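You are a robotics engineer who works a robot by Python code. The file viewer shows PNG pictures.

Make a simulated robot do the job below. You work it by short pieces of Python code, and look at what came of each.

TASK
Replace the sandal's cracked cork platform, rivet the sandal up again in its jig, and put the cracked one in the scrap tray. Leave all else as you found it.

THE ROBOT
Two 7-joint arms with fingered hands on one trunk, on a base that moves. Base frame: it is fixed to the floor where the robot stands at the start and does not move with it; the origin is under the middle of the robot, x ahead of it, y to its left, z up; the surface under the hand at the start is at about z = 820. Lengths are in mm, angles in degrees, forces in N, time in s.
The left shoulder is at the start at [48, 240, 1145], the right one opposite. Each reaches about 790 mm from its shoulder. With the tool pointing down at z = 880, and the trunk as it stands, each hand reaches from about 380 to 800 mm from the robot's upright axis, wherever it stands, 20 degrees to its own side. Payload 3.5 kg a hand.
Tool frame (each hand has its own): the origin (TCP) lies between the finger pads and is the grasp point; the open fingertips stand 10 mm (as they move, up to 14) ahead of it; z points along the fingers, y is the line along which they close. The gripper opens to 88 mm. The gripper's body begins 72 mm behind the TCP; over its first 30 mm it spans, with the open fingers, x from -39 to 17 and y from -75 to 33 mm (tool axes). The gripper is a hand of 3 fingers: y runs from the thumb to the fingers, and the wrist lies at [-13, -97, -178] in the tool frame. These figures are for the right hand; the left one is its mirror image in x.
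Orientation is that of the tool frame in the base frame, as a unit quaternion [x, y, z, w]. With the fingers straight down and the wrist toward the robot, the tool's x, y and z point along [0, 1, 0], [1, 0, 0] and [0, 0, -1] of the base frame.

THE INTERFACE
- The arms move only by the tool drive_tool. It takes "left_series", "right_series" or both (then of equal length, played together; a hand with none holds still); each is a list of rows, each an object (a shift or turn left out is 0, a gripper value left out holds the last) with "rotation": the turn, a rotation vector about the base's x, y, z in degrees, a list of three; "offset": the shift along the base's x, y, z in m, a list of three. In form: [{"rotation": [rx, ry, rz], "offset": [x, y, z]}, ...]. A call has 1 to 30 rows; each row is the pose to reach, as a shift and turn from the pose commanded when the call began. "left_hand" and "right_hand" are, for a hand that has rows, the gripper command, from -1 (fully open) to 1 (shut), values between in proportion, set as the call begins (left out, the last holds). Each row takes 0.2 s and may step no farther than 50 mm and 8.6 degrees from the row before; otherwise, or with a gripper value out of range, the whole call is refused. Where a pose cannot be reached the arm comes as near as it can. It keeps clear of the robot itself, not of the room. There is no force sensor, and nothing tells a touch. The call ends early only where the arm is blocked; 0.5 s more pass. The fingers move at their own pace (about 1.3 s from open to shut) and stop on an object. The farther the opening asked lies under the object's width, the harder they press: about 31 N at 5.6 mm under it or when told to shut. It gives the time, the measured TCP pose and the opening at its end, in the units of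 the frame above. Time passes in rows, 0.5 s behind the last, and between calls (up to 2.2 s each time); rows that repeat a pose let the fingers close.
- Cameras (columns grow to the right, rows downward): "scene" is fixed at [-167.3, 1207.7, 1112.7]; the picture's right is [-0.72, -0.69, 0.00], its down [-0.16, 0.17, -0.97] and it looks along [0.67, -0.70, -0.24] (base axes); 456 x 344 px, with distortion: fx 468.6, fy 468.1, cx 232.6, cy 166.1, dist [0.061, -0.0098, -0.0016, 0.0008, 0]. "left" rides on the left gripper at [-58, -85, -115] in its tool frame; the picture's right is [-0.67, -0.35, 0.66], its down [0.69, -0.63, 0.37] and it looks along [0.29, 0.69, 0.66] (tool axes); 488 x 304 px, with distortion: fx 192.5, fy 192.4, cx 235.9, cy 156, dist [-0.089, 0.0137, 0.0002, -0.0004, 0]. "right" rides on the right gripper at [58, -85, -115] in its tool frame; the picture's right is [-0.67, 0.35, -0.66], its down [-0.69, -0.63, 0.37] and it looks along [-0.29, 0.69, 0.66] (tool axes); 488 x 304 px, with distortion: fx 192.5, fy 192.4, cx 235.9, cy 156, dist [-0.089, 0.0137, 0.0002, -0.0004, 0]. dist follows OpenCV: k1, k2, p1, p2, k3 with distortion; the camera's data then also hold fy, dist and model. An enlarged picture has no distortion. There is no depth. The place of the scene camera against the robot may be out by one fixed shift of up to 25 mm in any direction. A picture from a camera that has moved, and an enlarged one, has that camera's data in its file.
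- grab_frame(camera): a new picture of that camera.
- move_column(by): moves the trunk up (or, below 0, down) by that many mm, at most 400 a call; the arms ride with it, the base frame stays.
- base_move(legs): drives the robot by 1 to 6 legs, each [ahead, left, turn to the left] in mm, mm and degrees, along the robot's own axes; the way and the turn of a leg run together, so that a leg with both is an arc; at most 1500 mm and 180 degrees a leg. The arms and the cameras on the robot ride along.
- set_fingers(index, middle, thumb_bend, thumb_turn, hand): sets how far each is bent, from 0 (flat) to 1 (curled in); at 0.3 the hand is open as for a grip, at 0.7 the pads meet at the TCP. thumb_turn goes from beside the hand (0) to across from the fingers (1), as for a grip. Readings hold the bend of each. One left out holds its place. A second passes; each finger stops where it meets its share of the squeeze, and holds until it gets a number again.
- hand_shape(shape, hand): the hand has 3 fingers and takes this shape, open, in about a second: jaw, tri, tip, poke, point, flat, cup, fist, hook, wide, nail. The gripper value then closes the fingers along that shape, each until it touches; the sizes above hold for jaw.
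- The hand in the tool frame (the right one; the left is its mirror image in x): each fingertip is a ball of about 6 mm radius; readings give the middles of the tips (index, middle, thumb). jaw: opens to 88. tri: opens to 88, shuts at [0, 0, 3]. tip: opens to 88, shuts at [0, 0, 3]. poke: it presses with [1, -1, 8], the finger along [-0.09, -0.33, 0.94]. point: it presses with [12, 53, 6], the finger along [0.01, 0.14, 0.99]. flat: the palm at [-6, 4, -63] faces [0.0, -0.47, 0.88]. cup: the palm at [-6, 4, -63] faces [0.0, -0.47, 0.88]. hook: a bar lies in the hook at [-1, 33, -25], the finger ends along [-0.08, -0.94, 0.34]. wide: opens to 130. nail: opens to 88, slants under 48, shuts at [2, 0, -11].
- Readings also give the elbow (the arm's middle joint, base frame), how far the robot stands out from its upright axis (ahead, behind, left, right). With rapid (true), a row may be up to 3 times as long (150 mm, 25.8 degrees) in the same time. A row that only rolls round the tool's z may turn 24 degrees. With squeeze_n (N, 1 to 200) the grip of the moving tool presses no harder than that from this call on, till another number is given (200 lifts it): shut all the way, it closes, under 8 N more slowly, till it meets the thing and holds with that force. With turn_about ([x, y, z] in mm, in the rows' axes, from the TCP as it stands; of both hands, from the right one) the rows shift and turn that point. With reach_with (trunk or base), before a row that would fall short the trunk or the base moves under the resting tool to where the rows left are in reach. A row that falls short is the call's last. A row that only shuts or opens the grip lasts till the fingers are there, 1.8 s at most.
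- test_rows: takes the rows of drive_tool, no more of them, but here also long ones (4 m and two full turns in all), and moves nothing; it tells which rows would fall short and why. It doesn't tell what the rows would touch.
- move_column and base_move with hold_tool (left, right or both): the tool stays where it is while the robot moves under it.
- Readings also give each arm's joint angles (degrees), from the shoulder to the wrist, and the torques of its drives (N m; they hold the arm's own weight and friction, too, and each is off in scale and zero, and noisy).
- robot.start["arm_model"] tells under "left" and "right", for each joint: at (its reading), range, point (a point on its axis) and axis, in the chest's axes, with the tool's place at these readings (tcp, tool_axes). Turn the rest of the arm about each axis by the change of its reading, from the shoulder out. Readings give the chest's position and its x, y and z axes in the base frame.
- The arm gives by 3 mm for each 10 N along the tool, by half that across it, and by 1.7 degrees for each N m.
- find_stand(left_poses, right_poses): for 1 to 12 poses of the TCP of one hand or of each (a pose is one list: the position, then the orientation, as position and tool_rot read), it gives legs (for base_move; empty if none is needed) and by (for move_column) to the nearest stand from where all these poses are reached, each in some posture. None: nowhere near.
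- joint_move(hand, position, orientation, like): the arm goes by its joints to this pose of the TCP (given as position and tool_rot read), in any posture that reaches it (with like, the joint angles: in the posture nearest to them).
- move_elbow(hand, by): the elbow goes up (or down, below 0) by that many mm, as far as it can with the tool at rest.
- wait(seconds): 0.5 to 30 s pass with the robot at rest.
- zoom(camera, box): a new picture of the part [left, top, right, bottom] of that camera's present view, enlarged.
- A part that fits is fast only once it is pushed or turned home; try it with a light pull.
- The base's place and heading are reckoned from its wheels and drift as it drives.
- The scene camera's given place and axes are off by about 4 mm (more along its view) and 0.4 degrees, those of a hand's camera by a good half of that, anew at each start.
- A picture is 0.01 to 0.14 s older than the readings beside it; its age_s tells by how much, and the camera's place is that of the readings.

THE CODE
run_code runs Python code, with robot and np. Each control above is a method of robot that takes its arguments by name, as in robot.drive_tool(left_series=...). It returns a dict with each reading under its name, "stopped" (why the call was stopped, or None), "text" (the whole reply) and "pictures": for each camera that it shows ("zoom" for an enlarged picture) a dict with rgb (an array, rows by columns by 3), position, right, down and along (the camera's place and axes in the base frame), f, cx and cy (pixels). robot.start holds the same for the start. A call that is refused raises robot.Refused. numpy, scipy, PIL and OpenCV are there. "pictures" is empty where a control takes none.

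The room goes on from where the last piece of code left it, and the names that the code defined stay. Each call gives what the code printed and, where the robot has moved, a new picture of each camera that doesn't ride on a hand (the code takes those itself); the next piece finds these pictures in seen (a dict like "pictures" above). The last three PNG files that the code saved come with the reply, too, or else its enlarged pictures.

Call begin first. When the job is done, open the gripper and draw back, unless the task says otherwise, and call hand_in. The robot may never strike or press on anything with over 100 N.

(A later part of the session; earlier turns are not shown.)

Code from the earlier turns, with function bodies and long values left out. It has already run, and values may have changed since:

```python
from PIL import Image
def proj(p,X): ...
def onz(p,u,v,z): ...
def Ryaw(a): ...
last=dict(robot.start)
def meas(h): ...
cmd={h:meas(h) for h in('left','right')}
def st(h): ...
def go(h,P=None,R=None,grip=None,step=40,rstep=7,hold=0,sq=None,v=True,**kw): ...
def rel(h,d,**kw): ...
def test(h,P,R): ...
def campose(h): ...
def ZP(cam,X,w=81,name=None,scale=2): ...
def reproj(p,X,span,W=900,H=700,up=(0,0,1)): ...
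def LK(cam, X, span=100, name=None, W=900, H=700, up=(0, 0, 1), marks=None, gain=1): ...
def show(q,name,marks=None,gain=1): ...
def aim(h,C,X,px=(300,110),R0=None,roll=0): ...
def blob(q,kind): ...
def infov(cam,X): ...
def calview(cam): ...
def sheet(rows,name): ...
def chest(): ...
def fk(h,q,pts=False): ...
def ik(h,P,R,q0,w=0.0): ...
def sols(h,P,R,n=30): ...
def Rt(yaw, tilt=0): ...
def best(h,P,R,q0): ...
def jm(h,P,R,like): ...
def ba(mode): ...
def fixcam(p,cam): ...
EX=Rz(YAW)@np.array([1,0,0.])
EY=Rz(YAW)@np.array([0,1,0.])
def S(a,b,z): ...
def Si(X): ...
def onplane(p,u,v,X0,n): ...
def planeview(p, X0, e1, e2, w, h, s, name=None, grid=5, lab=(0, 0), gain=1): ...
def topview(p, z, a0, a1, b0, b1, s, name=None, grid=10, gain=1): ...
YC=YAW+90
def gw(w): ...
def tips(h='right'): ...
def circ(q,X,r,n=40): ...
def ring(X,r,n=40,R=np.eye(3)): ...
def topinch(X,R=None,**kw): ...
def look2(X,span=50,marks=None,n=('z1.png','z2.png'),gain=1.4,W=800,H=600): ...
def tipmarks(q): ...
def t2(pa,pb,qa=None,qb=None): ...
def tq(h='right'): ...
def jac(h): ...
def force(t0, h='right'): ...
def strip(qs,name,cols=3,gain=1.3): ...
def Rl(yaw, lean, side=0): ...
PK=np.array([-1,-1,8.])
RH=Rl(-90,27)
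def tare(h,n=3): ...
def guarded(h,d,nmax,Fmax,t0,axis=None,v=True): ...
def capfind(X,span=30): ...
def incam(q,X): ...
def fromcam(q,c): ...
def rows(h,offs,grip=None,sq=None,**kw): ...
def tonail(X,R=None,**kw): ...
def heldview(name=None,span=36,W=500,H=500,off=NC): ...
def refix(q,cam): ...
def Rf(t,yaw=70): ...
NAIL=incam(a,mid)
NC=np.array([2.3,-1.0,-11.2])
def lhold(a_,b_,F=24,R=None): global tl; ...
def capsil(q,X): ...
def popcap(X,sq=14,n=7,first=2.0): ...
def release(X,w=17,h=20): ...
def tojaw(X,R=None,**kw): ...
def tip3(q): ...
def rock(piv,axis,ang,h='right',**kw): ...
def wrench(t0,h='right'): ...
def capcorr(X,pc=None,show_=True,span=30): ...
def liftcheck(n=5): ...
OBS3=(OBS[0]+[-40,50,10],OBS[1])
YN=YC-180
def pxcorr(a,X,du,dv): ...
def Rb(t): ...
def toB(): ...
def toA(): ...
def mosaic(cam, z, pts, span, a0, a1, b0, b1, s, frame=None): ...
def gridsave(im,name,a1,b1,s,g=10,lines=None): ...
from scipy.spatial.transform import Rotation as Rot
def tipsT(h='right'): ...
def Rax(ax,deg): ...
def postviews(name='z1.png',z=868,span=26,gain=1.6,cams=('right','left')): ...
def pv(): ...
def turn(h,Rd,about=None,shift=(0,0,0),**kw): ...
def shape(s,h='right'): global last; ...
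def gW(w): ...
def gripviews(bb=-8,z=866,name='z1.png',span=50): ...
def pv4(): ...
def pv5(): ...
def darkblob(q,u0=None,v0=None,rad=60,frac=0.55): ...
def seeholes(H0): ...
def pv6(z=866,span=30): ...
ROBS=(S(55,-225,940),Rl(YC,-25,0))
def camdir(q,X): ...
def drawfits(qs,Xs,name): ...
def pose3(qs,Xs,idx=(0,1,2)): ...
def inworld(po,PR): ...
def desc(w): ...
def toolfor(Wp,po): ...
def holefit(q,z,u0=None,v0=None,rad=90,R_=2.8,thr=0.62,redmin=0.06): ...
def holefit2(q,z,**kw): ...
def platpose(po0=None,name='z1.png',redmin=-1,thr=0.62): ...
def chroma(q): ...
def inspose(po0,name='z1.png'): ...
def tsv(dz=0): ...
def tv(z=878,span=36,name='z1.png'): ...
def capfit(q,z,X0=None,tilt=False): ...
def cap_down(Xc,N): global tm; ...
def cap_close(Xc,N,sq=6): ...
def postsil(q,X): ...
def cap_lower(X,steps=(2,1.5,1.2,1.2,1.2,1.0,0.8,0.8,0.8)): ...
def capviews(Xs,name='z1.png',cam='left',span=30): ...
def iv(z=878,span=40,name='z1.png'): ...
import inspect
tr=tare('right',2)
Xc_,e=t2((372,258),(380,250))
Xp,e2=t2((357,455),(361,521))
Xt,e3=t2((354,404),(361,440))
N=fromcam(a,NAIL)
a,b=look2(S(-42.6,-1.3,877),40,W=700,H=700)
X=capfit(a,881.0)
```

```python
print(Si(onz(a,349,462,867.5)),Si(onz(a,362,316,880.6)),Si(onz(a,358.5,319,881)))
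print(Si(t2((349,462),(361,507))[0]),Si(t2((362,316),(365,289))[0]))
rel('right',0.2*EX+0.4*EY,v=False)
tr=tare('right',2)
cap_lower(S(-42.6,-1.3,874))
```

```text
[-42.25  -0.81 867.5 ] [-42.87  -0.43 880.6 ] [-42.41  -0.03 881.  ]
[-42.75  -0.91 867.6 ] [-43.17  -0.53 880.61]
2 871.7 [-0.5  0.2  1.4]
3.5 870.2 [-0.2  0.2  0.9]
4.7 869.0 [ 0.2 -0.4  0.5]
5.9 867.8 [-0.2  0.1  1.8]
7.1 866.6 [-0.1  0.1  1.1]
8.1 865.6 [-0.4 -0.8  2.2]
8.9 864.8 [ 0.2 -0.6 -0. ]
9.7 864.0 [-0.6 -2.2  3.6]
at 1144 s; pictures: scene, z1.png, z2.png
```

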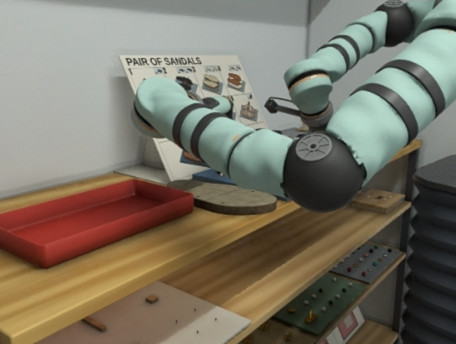

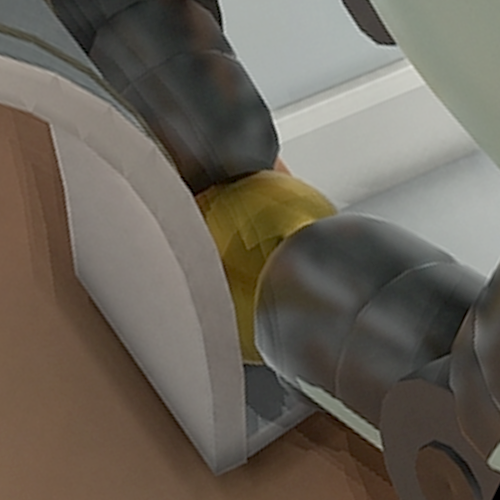

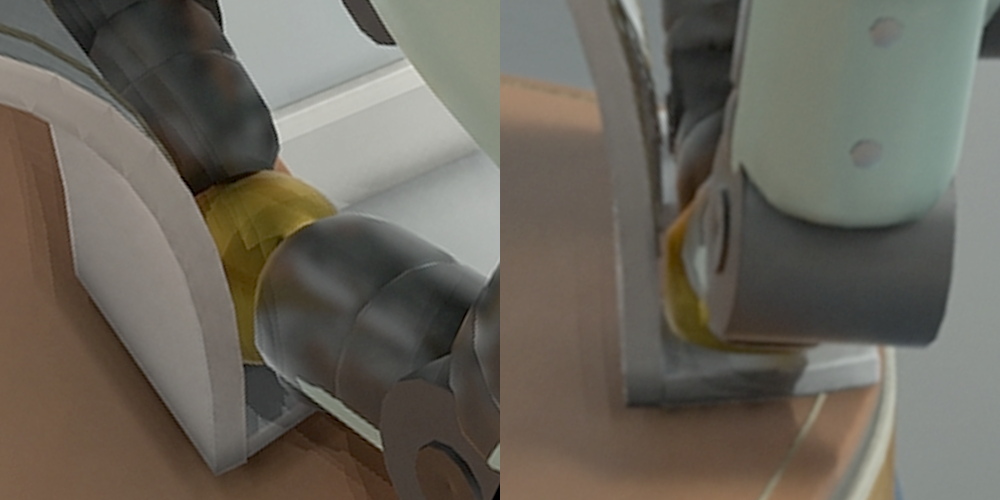

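```python
rel('right',[0,0,0.7],v=False); print(force(tr).round(1))
release(S(-42.8,-1.1,874),w=17,h=20)
rel('right',-6*EX+np.array([0,0,45]),step=15,v=False)
a,b=look2(S(-43,-15,874),70,W=700,H=600)
```

```text
[ 0.2 -0.8  2.3]
[[3.5, 9.2, -10.1], [1.7, -12.7, -11.7]]
[[1.3, 15.1, -10.4], [2.1, -14.9, -11.7]]
at 1150 s; pictures: scene, s.png, z1.png, z2.png
```

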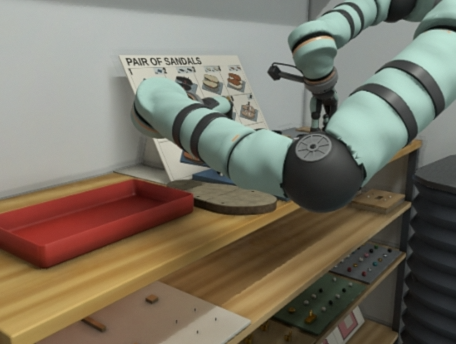

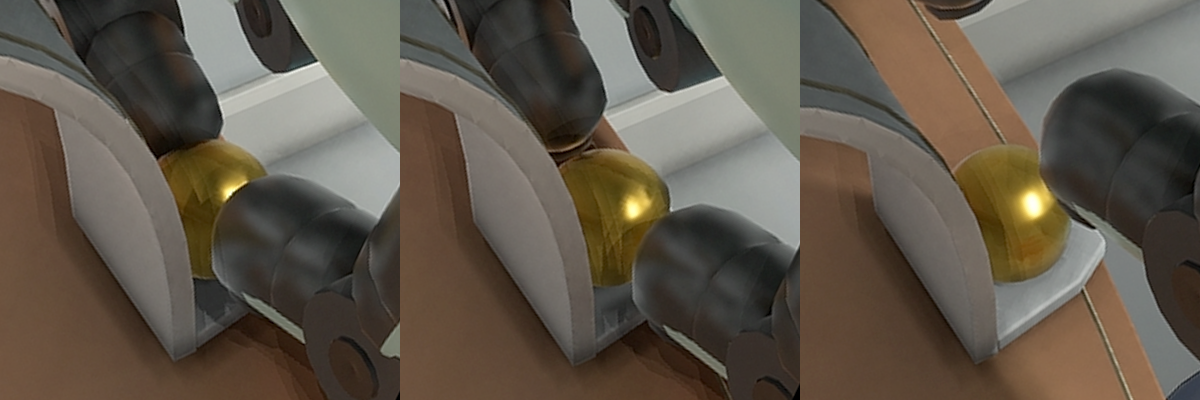

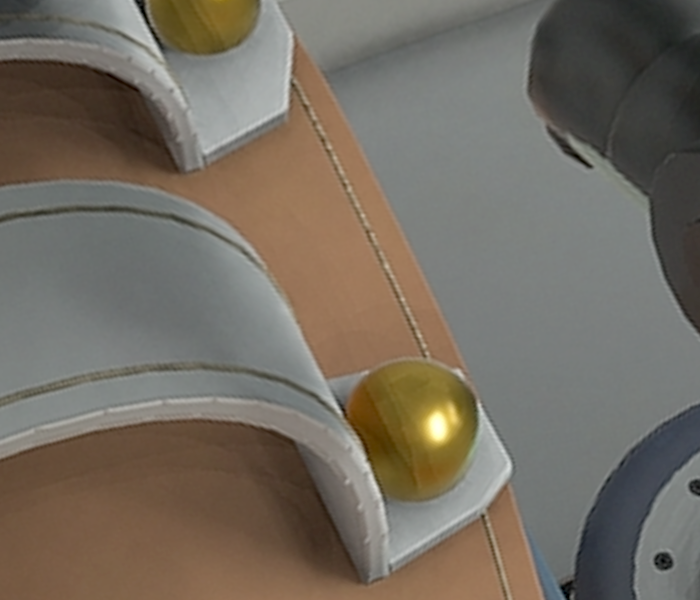

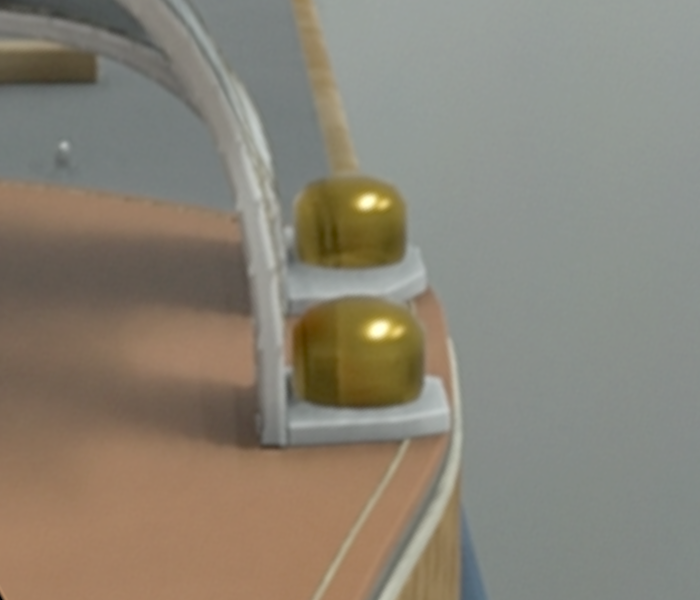

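```python
rel('right',[0,0,60],v=True)
q=robot.zoom(camera='scene',box=[115,45,275,165])['pictures']['zoom']
show(q,'z1.png')
l=robot.grab_frame(camera='left')['pictures']['left']; r=robot.grab_frame(camera='right')['pictures']['right']
I=Image.new('RGB',(976*1,304)); I.paste(Image.fromarray(l['rgb']),(0,0)); I.paste(Image.fromarray(r['rgb']),(488,0)); I=I.resize((1952,608)); I.save('z2.png')
print(RH,PK,YN,YC); print(last['right_joints'] if 'right_joints' in last else last.keys())
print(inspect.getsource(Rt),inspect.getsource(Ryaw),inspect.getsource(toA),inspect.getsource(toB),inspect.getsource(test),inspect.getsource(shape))
```

```text
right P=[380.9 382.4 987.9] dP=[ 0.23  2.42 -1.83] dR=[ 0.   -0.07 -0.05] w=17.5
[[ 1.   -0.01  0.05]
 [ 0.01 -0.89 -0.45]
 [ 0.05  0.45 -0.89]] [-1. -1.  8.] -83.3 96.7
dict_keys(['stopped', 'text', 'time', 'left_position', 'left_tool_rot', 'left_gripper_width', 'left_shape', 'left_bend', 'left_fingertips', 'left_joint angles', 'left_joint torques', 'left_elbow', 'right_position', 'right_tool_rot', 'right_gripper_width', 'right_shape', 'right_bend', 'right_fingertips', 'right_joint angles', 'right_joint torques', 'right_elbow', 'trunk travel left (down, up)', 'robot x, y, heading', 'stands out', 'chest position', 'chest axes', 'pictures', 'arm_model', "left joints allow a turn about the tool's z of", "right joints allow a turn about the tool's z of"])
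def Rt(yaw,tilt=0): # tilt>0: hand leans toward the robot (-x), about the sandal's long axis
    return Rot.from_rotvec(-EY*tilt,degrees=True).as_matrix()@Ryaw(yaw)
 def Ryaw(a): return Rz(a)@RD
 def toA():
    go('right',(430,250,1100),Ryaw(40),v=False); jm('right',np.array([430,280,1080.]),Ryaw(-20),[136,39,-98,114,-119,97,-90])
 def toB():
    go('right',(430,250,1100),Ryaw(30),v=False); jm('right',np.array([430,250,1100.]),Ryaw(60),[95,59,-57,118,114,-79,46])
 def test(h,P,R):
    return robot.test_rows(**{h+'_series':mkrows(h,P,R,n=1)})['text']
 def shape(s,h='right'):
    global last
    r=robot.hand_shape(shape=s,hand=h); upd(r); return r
at 1151 s; pictures: scene, z1.png, z2.png
```

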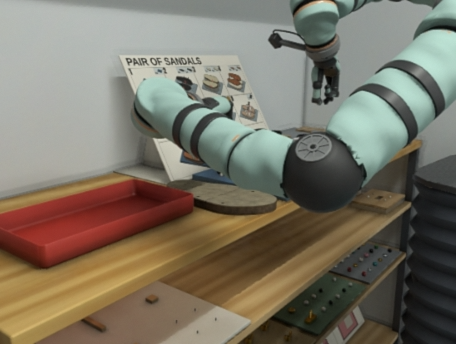

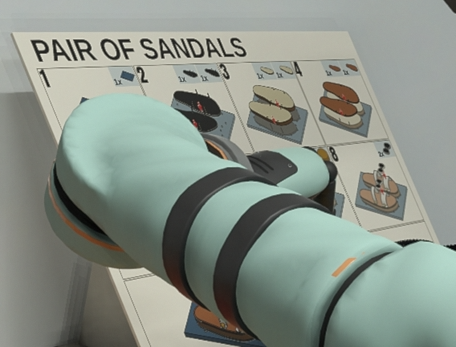

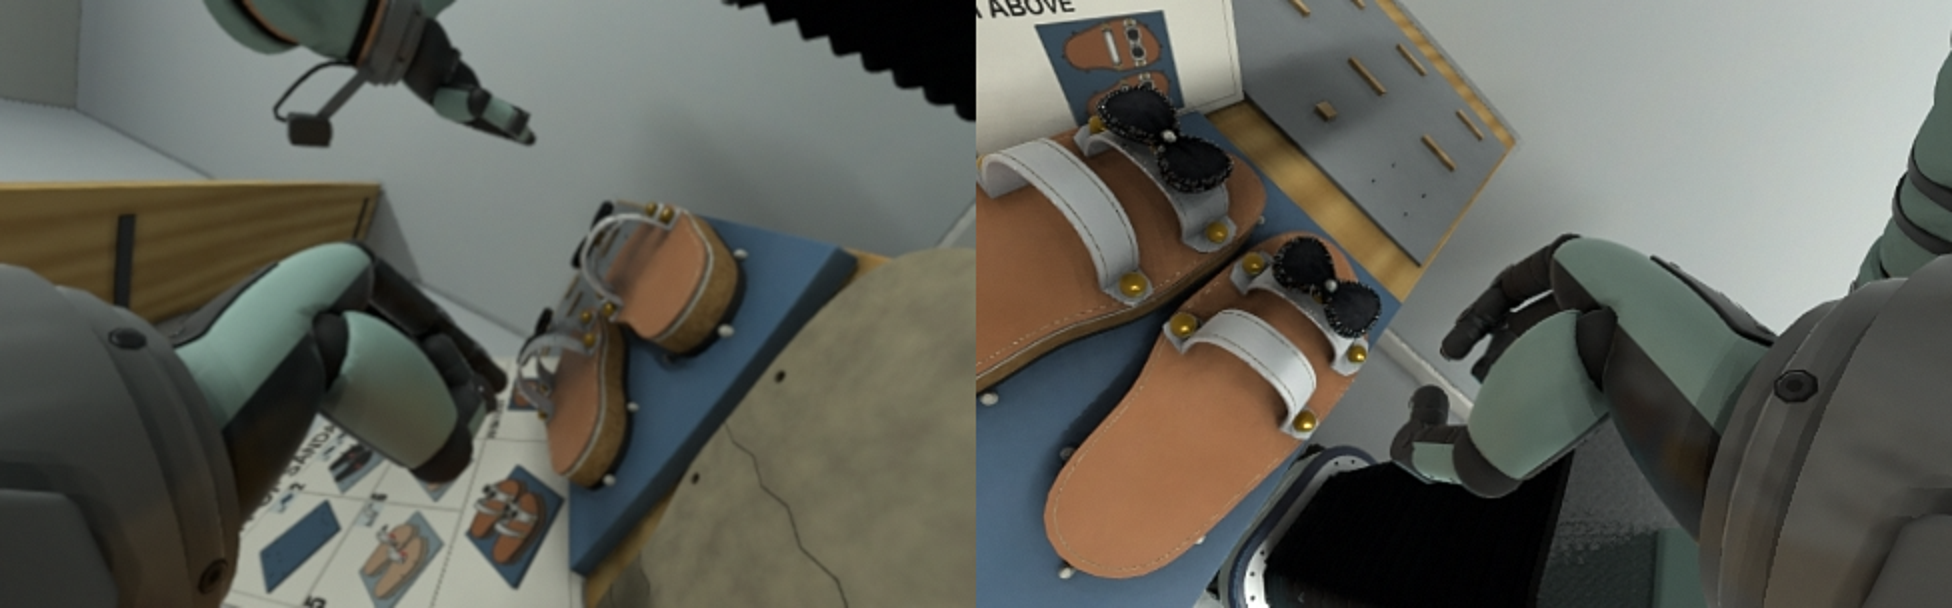

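```python
shape('poke','right'); print(last['right_fingertips'],last['right_bend'],last['left_fingertips'])
fd=np.array([-0.09,-0.33,0.94]); fd/=np.linalg.norm(fd)
def Qf(k=1.0):
    ax=np.cross(fd,[0,0,1.]); s=np.linalg.norm(ax); return Rot.from_rotvec(ax/s*np.arcsin(s)*k).as_matrix()
for k in (0.5,0.75,1):
    R=Ryaw(YN)@Qf(k); print(k,(R@fd).round(2)); 
    tp=np.array(last['right_fingertips']); print(np.array([[ (R@(t-tp[0]))@v for v in (EX,EY,np.array([0,0,1.]))] for t in tp]).round(1))
    for X in (S(-43,-1.2,880),S(-44.5,-61.5,880)):
        print(test('right',X-R@tp[0],R)[:300])
print(last['right_joint angles'])
```

```text
[[0.8, 5.7, 4.2], [-7.5, -2.4, -34.3], [8.8, 1.2, -32.0]] [0.69, 0.89, 1.0, 0.94] [[-3.0, 1.5, 2.3], [7.6, -3.3, -38.7], [-4.4, -3.1, -34.9]]
0.5 [-0.06  0.16 -0.98]
[[  0.    0.    0. ]
 [-10.   14.4  36.2]
 [  6.4  10.5  35.3]]
right hand would fall short: row 1 (row 1: the arm would meet the robot's body; short by 48.0 mm and 4.0 degrees; no clear posture reaches the last pose from here; it does with the base 71.0 mm ahead and 71.0 to the left; it does with the tool turned by [15.0, 2.0, 1.0] degrees about the base axes; 
every row is in reach
right fingertips at the last pose, as now bent (base frame): [[395.0, 322.0, 880.0], [384.0, 334.0, 916.0], [400.0, 332.0, 915.0]]
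0.75 [-0.03  0.08 -1.  ]
[[  0.    0.    0. ]
 [-10.8  17.4  34.6]
 [  5.6  13.5  34.4]]
right hand would fall short: row 1 (row 1: the arm would meet the robot's body; short by 60.0 mm and 8.0 degrees; no clear posture reaches the last pose from here; it does with the base 71.0 mm ahead and 71.0 to the left; it does with the tool turned by [15.0, 2.0, 1.0] degrees about the base axes; 
every row is in reach
right fingertips at the last pose, as now bent (base frame): [[395.0, 322.0, 880.0], [383.0, 337.0, 914.0], [399.0, 335.0, 914.0]]
1 [-0.  0. -1.]
[[  0.    0.    0. ]
 [-11.6  20.2  32.8]
 [  4.8  16.3  33.3]]
right hand would fall short: row 1 (row 1: the arm would meet the robot's body; short by 84.0 mm and 15.0 degrees; no clear posture reaches the last pose from here; it does with the base 71.0 mm ahead and 71.0 to the left; it does with the tool turned by [15.0, 2.0, 1.0] degrees about the base axes;
right hand would fall short: row 1 (row 1: the arm would meet the robot's body; short by 9.0 mm and 1.0 degrees; another posture of the arm reaches the last pose; with reach_with the robot looks for a place from which the rows are in reach)
right fingertips at the last pose, as now bent (base frame)
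[121.9, 2.3, -92.0, 74.6, -123.4, 138.2, -57.2]
at 1152 s; pictures: scene
```

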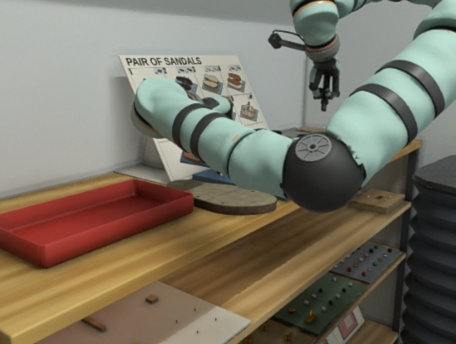

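```python
print(ROBS, OBS3, cmd['left'])
shape('jaw','right')
go('right',(400,330,1060),v=False); toB(); print(st('right'))
print(test('right',*ROBS)[:200])
```

```text
(array([512.82, 169.66, 940.  ]), array([[-0.99, -0.11, -0.05],
       [-0.12,  0.9 ,  0.42],
       [ 0.  ,  0.42, -0.91]])) (array([460.77, 586.37, 945.29]), array([[ 0.93, -0.05,  0.36],
       [ 0.19, -0.77, -0.61],
       [ 0.31,  0.63, -0.71]])) (array([460.77, 586.37, 945.29]), array([[ 0.93, -0.05,  0.36],
       [ 0.19, -0.77, -0.61],
       [ 0.31,  0.63, -0.71]]))
None right P=[ 429.5  249.2 1100. ] dP=[-0.5 -0.8  0. ] dR=[-0.11  0.03 -0.13] w=87.3 [94.1, 58.9, -57.7, 117.8, 113.5, -78.5, 45.9]
right P=[ 429.5  249.2 1100. ] dP=[-0.5 -0.8  0. ] dR=[-0.11  0.03 -0.13] w=87.3
every row is in reach
right fingertips at the last pose, as now bent (base frame): [[502.0, 215.0, 959.0], [516.0, 217.0, 958.0], [518.0, 125.0, 918.0]]
at 1163 s; pictures: scene
```

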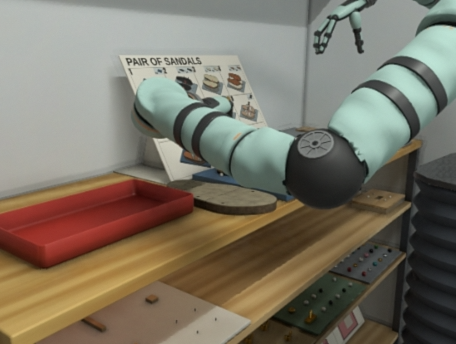

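```python
go('right',S(14,-175,1010),ROBS[1],v=False); go('right',S(14,-175,935),ROBS[1])
print(last['right_elbow'])
fdl=np.array([0.09,-0.33,0.94]); fdl/=np.linalg.norm(fdl)
def RPL(lean,leanb=0):
    # left poke: finger vertical, wrist toward the heel; lean>0: hand leans toward the robot
    ax=np.cross(fdl,[0,0,1.]); s=np.linalg.norm(ax); Q=Rot.from_rotvec(ax/s*np.arcsin(s)).as_matrix()
    return Rot.from_rotvec(-EY*lean,degrees=True).as_matrix()@Rot.from_rotvec(-EX*leanb,degrees=True).as_matrix()@Ryaw(YN)@Q
TB=np.array([-1,1,2.3])
for lean in (7,-4):
    R=RPL(lean); print((R@fdl)@np.array([EX,EY,[0,0,1]]).T)
    tp=np.array(last['left_fingertips']); print(np.array([[ (R@(t-tp[0]))@v for v in (EX,EY,np.array([0,0,1.]))] for t in tp]).round(1))
    for X in ([S(-43,-1.2,878),S(-44.5,-61.5,878)] if lean>0 else [S(45.3,-1.2,878),S(47,-61.3,878)]):
        print(test('left',X-R@TB,R)[:200])
```

```text
right P=[467.3 215.3 934.8] dP=[ 1.04  0.76 -0.2 ] dR=[ 0.1  -0.04 -0.14] w=87.3
[276.1, -128.8, 1019.5]
[ 0.12  0.   -0.99]
[[ 0.   0.   0. ]
 [ 9.7 17.9 37.4]
 [-2.2 16.6 33.5]]
every row is in reach
left fingertips at the last pose, as now bent (base frame): [[390.0, 379.0, 879.0], [396.0, 397.0, 916.0], [384.0, 395.0, 912.0]]
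every row is in reach
left fingertips at the last pose, as now bent (base frame): [[395.0, 319.0, 879.0], [401.0, 337.0, 916.0], [389.0, 335.0, 912.0]]
[-0.07  0.   -1.  ]
[[ 0.   0.   0. ]
 [16.6 17.9 34.9]
 [ 4.2 16.6 33.4]]
every row is in reach
left fingertips at the last pose, as now bent (base frame): [[477.0, 390.0, 879.0], [490.0, 408.0, 914.0], [478.0, 406.0, 912.0]]
every row is in reach
left fingertips at the last pose, as now bent (base frame): [[486.0, 330.0, 879.0], [499.0, 349.0, 914.0], [487.0, 346.0, 912.0]]
at 1165 s; pictures: scene
```

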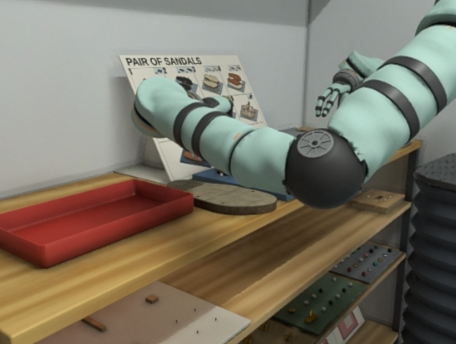

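```python
def topoke(X,R=None,**kw):
    R=cmd['left'][1] if R is None else R
    return go('left',np.asarray(X,float)-R@TB,R,**kw)
topoke(S(-35,110,985),RPL(9),v=False)
topoke(S(-45,-1.2,975),v=False)
topoke(S(-44,-1.2,925),step=20,v=False); tl=tare('left',2)
topoke(S(-43,-1.2,900),step=10); print(force(tl,'left').round(1), last['left_fingertips'])
qa=LK('right',S(-35,-1.2,905),130,W=700,H=700); qb=LK('left',S(-43,-1.2,888),70,W=700,H=700)
show(qa,'z1.png',[S(-43,-1.2,876.3)],1.4); show(qb,'z2.png',[S(-43,-1.2,876.3)],1.4)
```

```text
left P=[390.8 381.4 903. ] dP=[ 0.73 -0.88  1.09] dR=[-0.02  0.17  0.03] w=0.1
[ 0.1  0.3 -0. ] [[-3.0, 1.5, 2.3], [7.6, -3.3, -38.7], [-4.4, -3.1, -34.9]]
at 1171 s; pictures: scene, z1.png, z2.png
```

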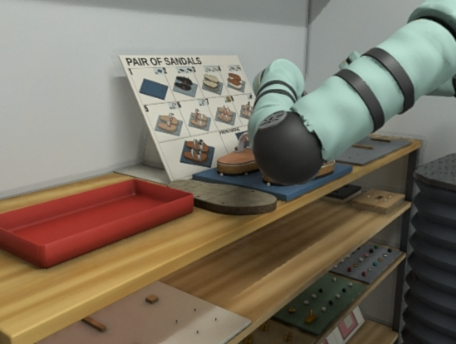

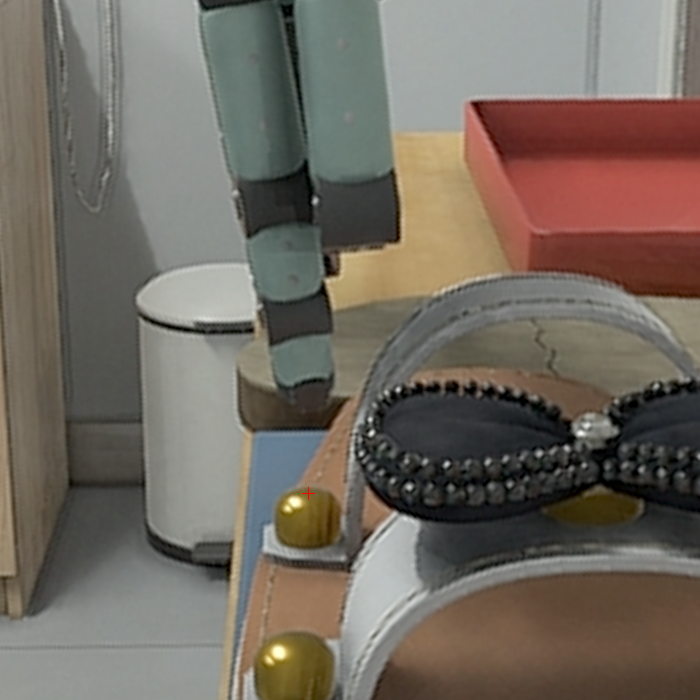

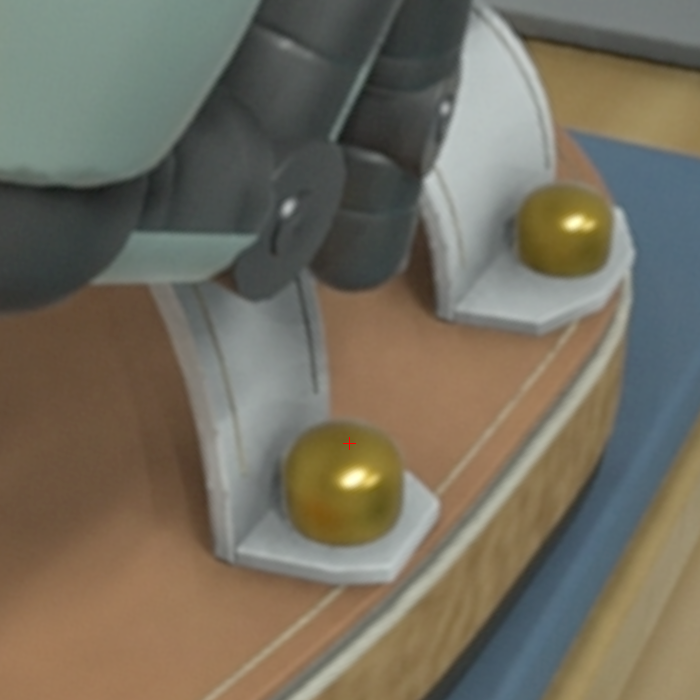

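```python
T,e=t2((305,385),(361,243),qa,qb); C,e2=t2((308,517),(345,483),qa,qb); print(Si(T),e,Si(C),e2)
P_,R_=meas('left'); print(R_.T@(T-P_), Si(qa['position']),Si(qb['position']))
d=C-T; 
rel('left',[d[0],d[1],-14],step=7); print(force(tl,'left').round(1))
qa=LK('right',S(-43,-1.2,880),44,W=600,H=600); qb=LK('left',S(-43,-1.2,880),44,W=600,H=600)
strip([qa,qb],'z1.png',2,gain=1.5)
```

```text
[-43.23  -3.53 899.1 ] 0.20093782072327712 [-42.89  -0.59 871.29] 0.17528849130654364
[-1.95  1.67  4.58] [ -43.16 -300.26 1000.44] [-104.02  121.46  981.03]
left P=[392.3 384.1 887.7] dP=[ 2.23 -1.14 -0.21] dR=[-0.02  0.17  0.03] w=0.1
[0.6 1.2 1.1]
at 1172 s; pictures: scene, z1.png
```

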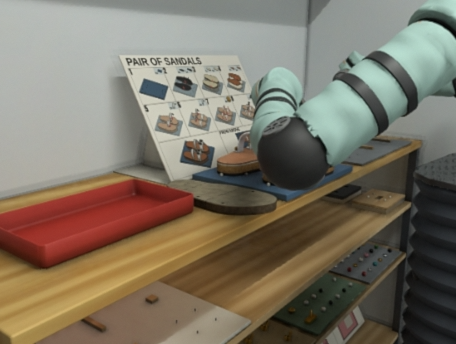

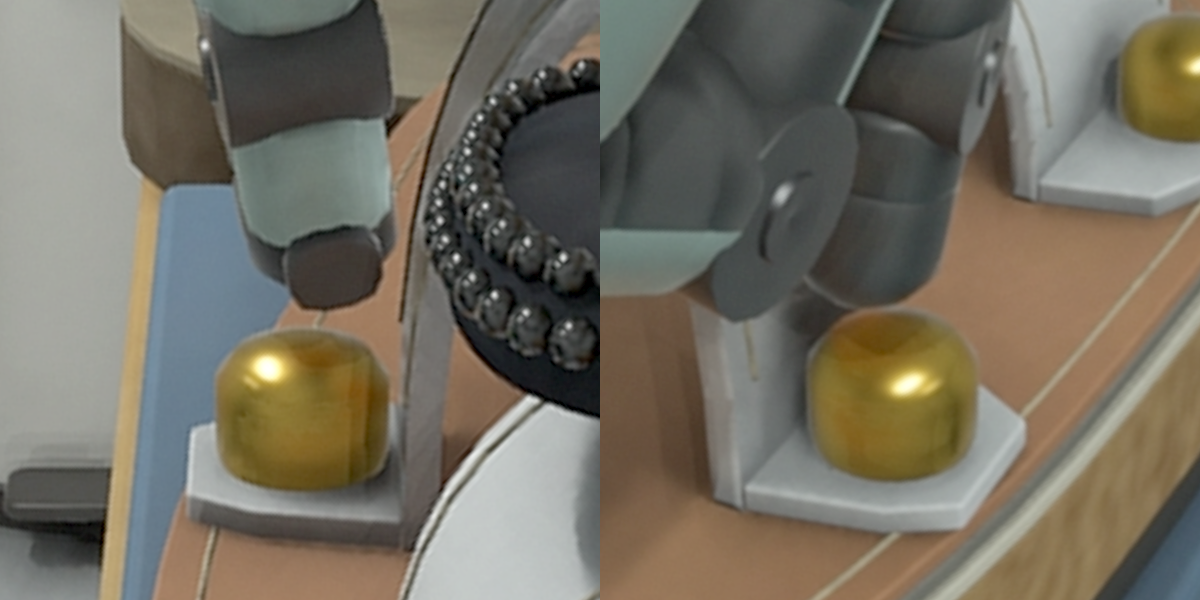

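```python
rel('left',-1.8*EX,v=False); tl=tare('left',2)
def press(X,F=20,nmax=12,dz=1.5,pics=True):
    qs=[]
    def pp():
        qs.append((LK('right',X,40,W=400,H=400),LK('left',X,40,W=400,H=400)))
    pp(); mid=False
    for i in range(nmax):
        rel('left',[0,0,-dz],v=False); f=force(tl,'left')
        print(round(cmd['left'][0][2],1),(meas('left')[0]-cmd['left'][0]).round(1),f.round(1),last['left_fingertips'][0])
        if f[2]>5 and not mid: pp(); mid=True
        if f[2]>F or np.hypot(f[0],f[1])>9: break
    pp()
    strip([q[0] for q in qs]+[q[1] for q in qs],'z1.png',len(qs),gain=1.5)
press(S(-43,-1,878),F=12)
```

```text
886.4 [ 1.5 -0.5 -1.5] [-0.4  0.7  0.6] [-3.0, 1.5, 2.3]
884.9 [ 1.6 -0.5  0.3] [0.3 0.1 0.2] [-3.0, 1.5, 2.3]
883.4 [ 1.7 -0.4  0.5] [ 0.6 -1.9  1.1] [-3.0, 1.5, 2.3]
881.9 [ 1.3 -0.2  1.5] [0.9 0.4 6.4] [-1.5, 2.6, 3.7]
880.4 [ 1.2 -1.   3.6] [ 1.5 -4.3  7.8] [-1.8, 1.1, 2.9]
878.9 [ 1.  -1.4  5.1] [ 1.2 -5.9 11.3] [-1.8, 0.6, 2.5]
877.4 [ 2.4 -4.2  7.2] [  4.9 -10.   17.1] [-5.9, -2.4, 2.7]
at 1178 s; pictures: scene, z1.png
```

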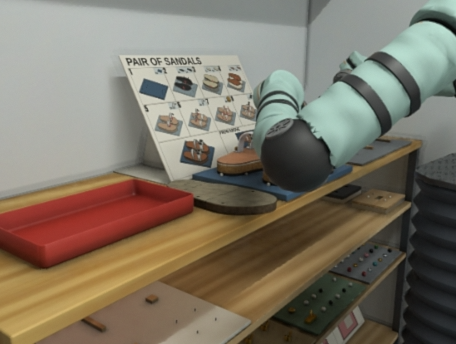

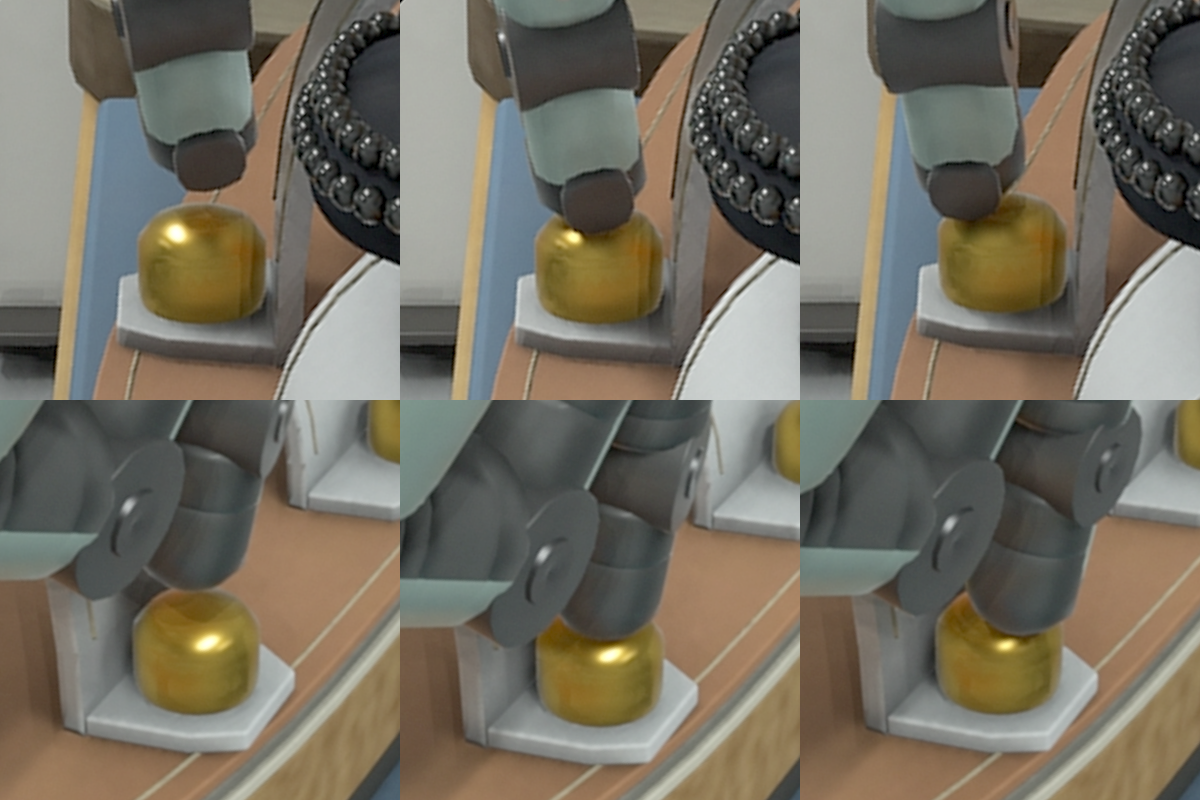

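```python
for dz in (3,3,4):
    rel('left',[0,0,dz],v=False); print(force(tl,'left').round(1),last['left_fingertips'][0])
rel('left',[0,0,12],v=False)
qa=LK('right',S(-43,-1.2,880),44,W=600,H=600); qb=LK('left',S(-43,-1.2,880),44,W=600,H=600)
strip([qa,qb],'z1.png',2,gain=1.5)
show(LK('right',S(0,-20,870),200,W=900,H=700),'z2.png',None,1.3)
```

```text
[-3.8 -6.4  8.1] [-2.0, -3.3, 0.9]
[ 0.3  0.  -0.7] [-1.9, -5.9, -0.3]
[-0.3 -0.8 -0.4] [-1.8, 0.8, 3.3]
at 1181 s; pictures: scene, z1.png, z2.png
```

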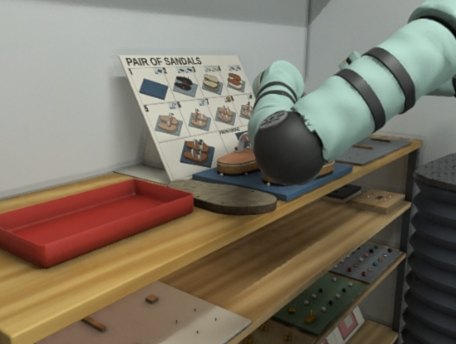

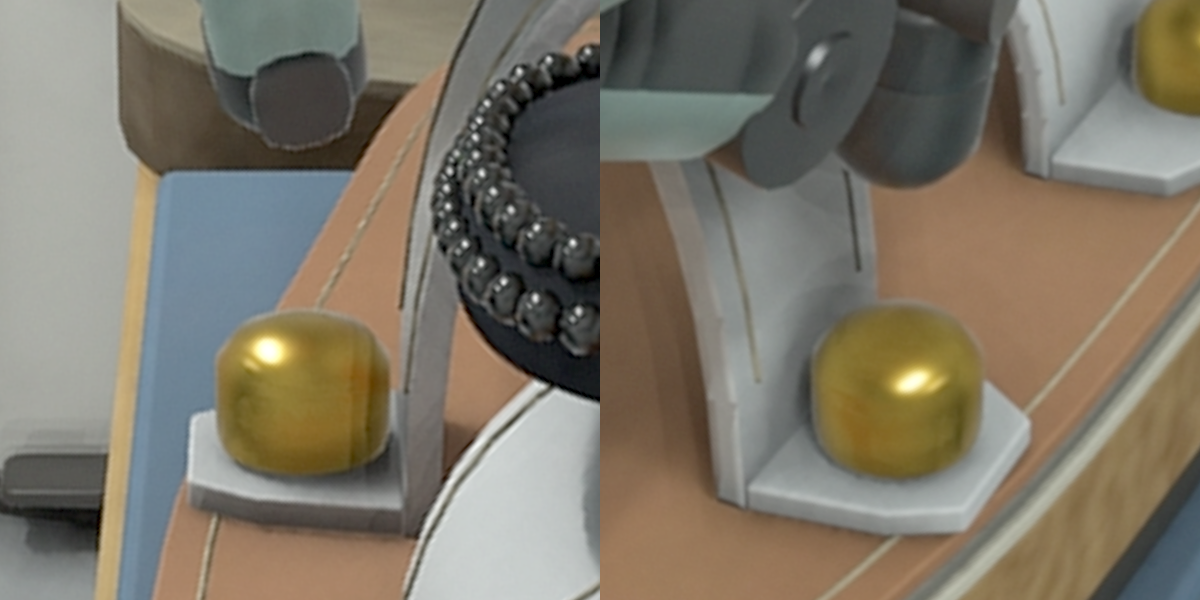

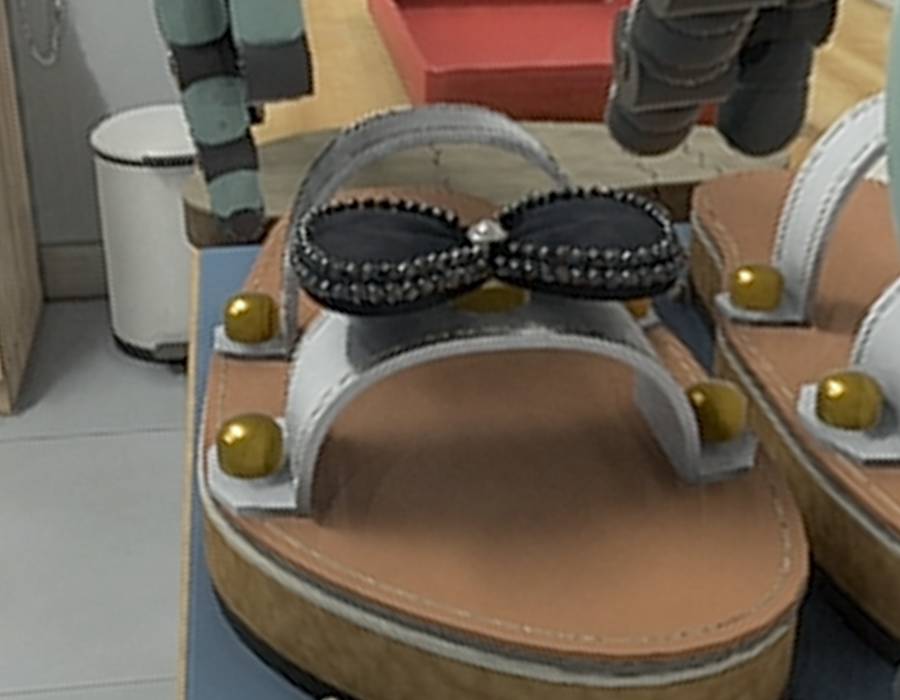

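```python
rel('left',-8*EX+np.array([0,0,70]),step=25,v=False)
shape('nail','left'); go('left',grip=gw(17),sq=3,hold=5,v=False); print(last['left_fingertips'],NC,NAIL)
go('left',R=Rt(YN,4),v=True)
P_,R_=meas('left')
qa=LK('right',P_+[0,0,20],130,W=600,H=600); qb=LK('left',P_+[0,0,10],70,W=600,H=600)
strip([qa,qb],'z1.png',2,gain=1.5)
```

```text
[[-1.6, 13.9, -11.4], [7.2, -3.0, -39.8], [-2.4, -14.8, -12.0]] [  2.3  -1.  -11.2] [ -1.22  21.82 140.75]
left P=[381.2 382.  970.3] dP=[ 0.86 -2.09  0.89] dR=[-0.13  0.09  0.29] w=17.8
at 1187 s; pictures: scene, z1.png
```

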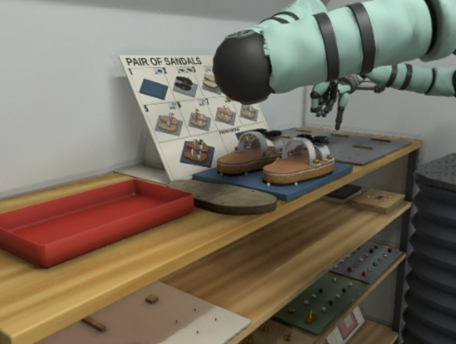

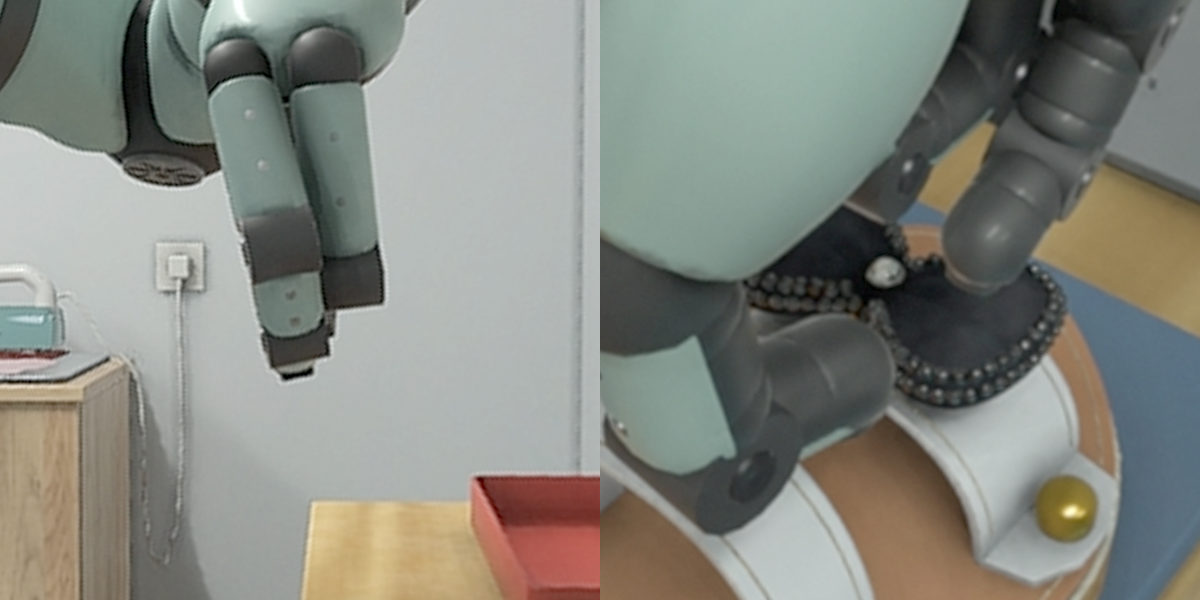

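```python
rel('left',[0,0,15],v=False)
go('left',sq=200,hold=1,v=False)
shape('poke','left'); rel('left',[0,0,0],hold=3,v=False); print(last['left_fingertips'],last['left_bend'])
R=RPL(5,7); print((R@fdl)@np.array([EX,EY,[0,0,1]]).T, (RH@fdl)@np.array([EX,EY,[0,0,1]]).T)
tp=np.array(last['left_fingertips']); print(np.array([[ (R@(t-tp[0]))@v for v in (EX,EY,np.array([0,0,1.]))] for t in tp]).round(1))
TB=np.array([-2,1.7,4.5])
topoke(S(-45,-1.2,965),R,v=False); topoke(S(-44,-1.0,915),step=20,v=False); tl=tare('left',2)
topoke(S(-43.5,-0.6,887),step=10); print(force(tl,'left').round(1), last['left_fingertips'])
qa=LK('right',S(-43,-1.2,880),44,W=600,H=600); qb=LK('left',S(-43,-1.2,880),44,W=600,H=600)
strip([qa,qb],'z1.png',2,gain=1.5)
show(LK('right',S(-35,-1.2,900),110,W=700,H=700),'z2.png',None,1.3)
```

```text
[[-2.0, -0.5, 2.6], [8.7, -2.6, -39.7], [-5.3, -1.9, -34.0]] [0.71, 0.93, 1.0, 1.0]
[ 0.09 -0.12 -0.99] [ 0.13 -0.14 -0.98]
[[ 0.   0.   0. ]
 [11.2 20.3 37. ]
 [-2.8 17.5 32.2]]
left P=[392.4 383.4 891.3] dP=[ 1.92 -1.32  1.02] dR=[0.2  0.1  0.31] w=0.0
[-0.1  1.5  1.4] [[-2.0, -0.5, 2.6], [8.7, -2.6, -39.7], [-5.3, -1.9, -34.0]]
at 1195 s; pictures: scene, z1.png, z2.png
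```

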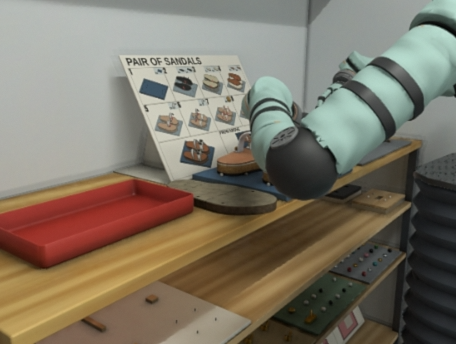

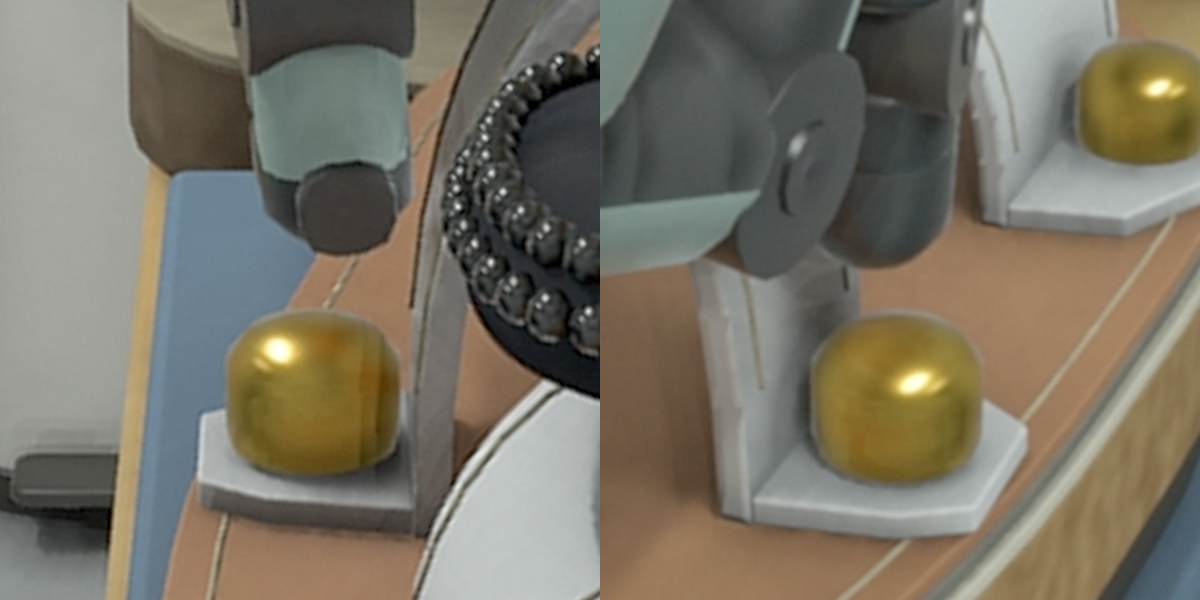

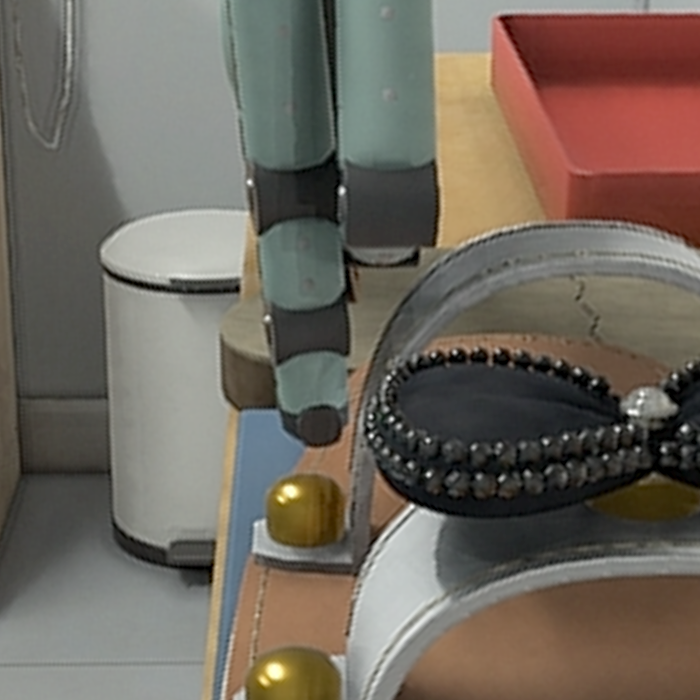

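```python
T,e=t2((338,188),(287,200),qa,qb); C,e2=t2((313,392),(298,398),qa,qb); print(Si(T),e,Si(C),e2)
d=C-T
topoke(S(-43.5,-0.6,885.5)+[d[0],d[1],0],RPL(8,7),step=10); tl=tare('left',2)
qa=LK('right',S(-43,-1.2,880),44,W=600,H=600); qb=LK('left',S(-43,-1.2,880),44,W=600,H=600)
strip([qa,qb],'z1.png',2,gain=1.5)
```

```text
[-41.1   -1.16 888.32] 0.9533763757543786 [-42.55  -0.53 872.14] 0.5571919143374184
left P=[390.9 383.8 890.6] dP=[ 2.11 -1.35  1.71] dR=[-0.04  0.36  0.24] w=0.0
at 1197 s; pictures: scene, z1.png
```

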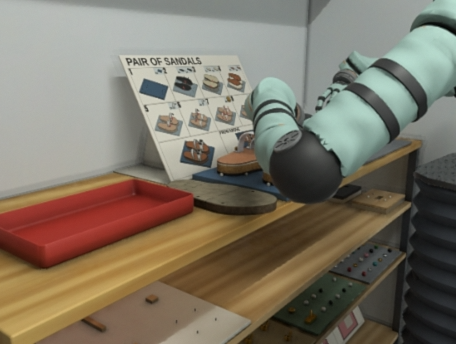

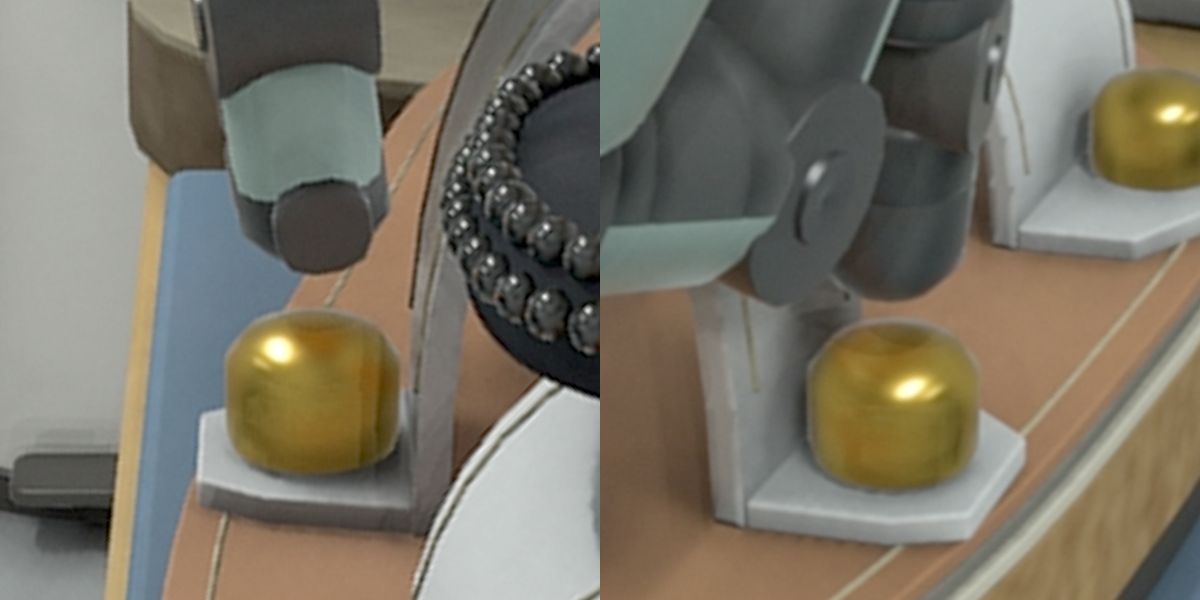

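```python
def press(X,F=20,nmax=14,dz=1.5,side=8,back=True):
    qs=[]
    def pp():
        qs.append((LK('right',X,40,W=400,H=400),LK('left',X,40,W=400,H=400)))
    pp(); mid=False; z0=cmd['left'][0][2]
    for i in range(nmax):
        rel('left',[0,0,-dz],v=False); f=force(tl,'left')
        dP=meas('left')[0]-cmd['left'][0]
        print(round(cmd['left'][0][2],1),np.array([dP@EX,dP@EY,dP[2]]).round(1),f.round(1),last['left_fingertips'][0])
        if f[2]>8 and not mid: pp(); mid=True
        if f[2]>F or np.hypot(f[0],f[1])>side: break
    pp()
    if back:
        rel('left',[0,0,z0+3-cmd['left'][0][2]],step=4,v=False); pp()
    strip([q[0] for q in qs]+[q[1] for q in qs],'z1.png',len(qs),gain=1.5)
press(S(-43,-1,878),F=22)
```

```text
887.4 [ 0.7 -1.8  0.2] [-0.   1.3  0.8] [-2.0, -0.5, 2.6]
885.9 [ 1.1 -1.4  0.7] [-0.5  1.3  0.9] [-2.0, -0.5, 2.6]
884.4 [ 1.3 -2.5  0.1] [0.6 0.3 0.7] [-2.0, -0.5, 2.6]
882.9 [ 1.4 -2.8  1.9] [ 0.5 -0.2  1.5] [-2.1, 0.5, 2.2]
881.4 [ 1.2 -2.7  3. ] [0.5 0.1 4.1] [-1.6, -0.3, 3.1]
879.9 [ 1.2 -1.3  3.7] [ 1.3 -2.7  7.2] [-1.9, 0.4, 2.8]
878.4 [ 1.1 -1.7  5.1] [ 1.1 -1.7  9.4] [-1.9, 0.4, 2.8]
876.9 [ 0.7 -1.1  6.2] [ 2.8 -1.7 14.8] [-1.9, 0.4, 2.8]
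875.4 [ 0.3 -0.9  5.7] [ 2.7 -1.  17.4] [-1.9, 0.4, 2.8]
873.9 [ 0.2 -1.   6.9] [ 3.3 -5.4 22.6] [-1.9, 0.4, 2.8]
at 1203 s; pictures: scene, z1.png
```

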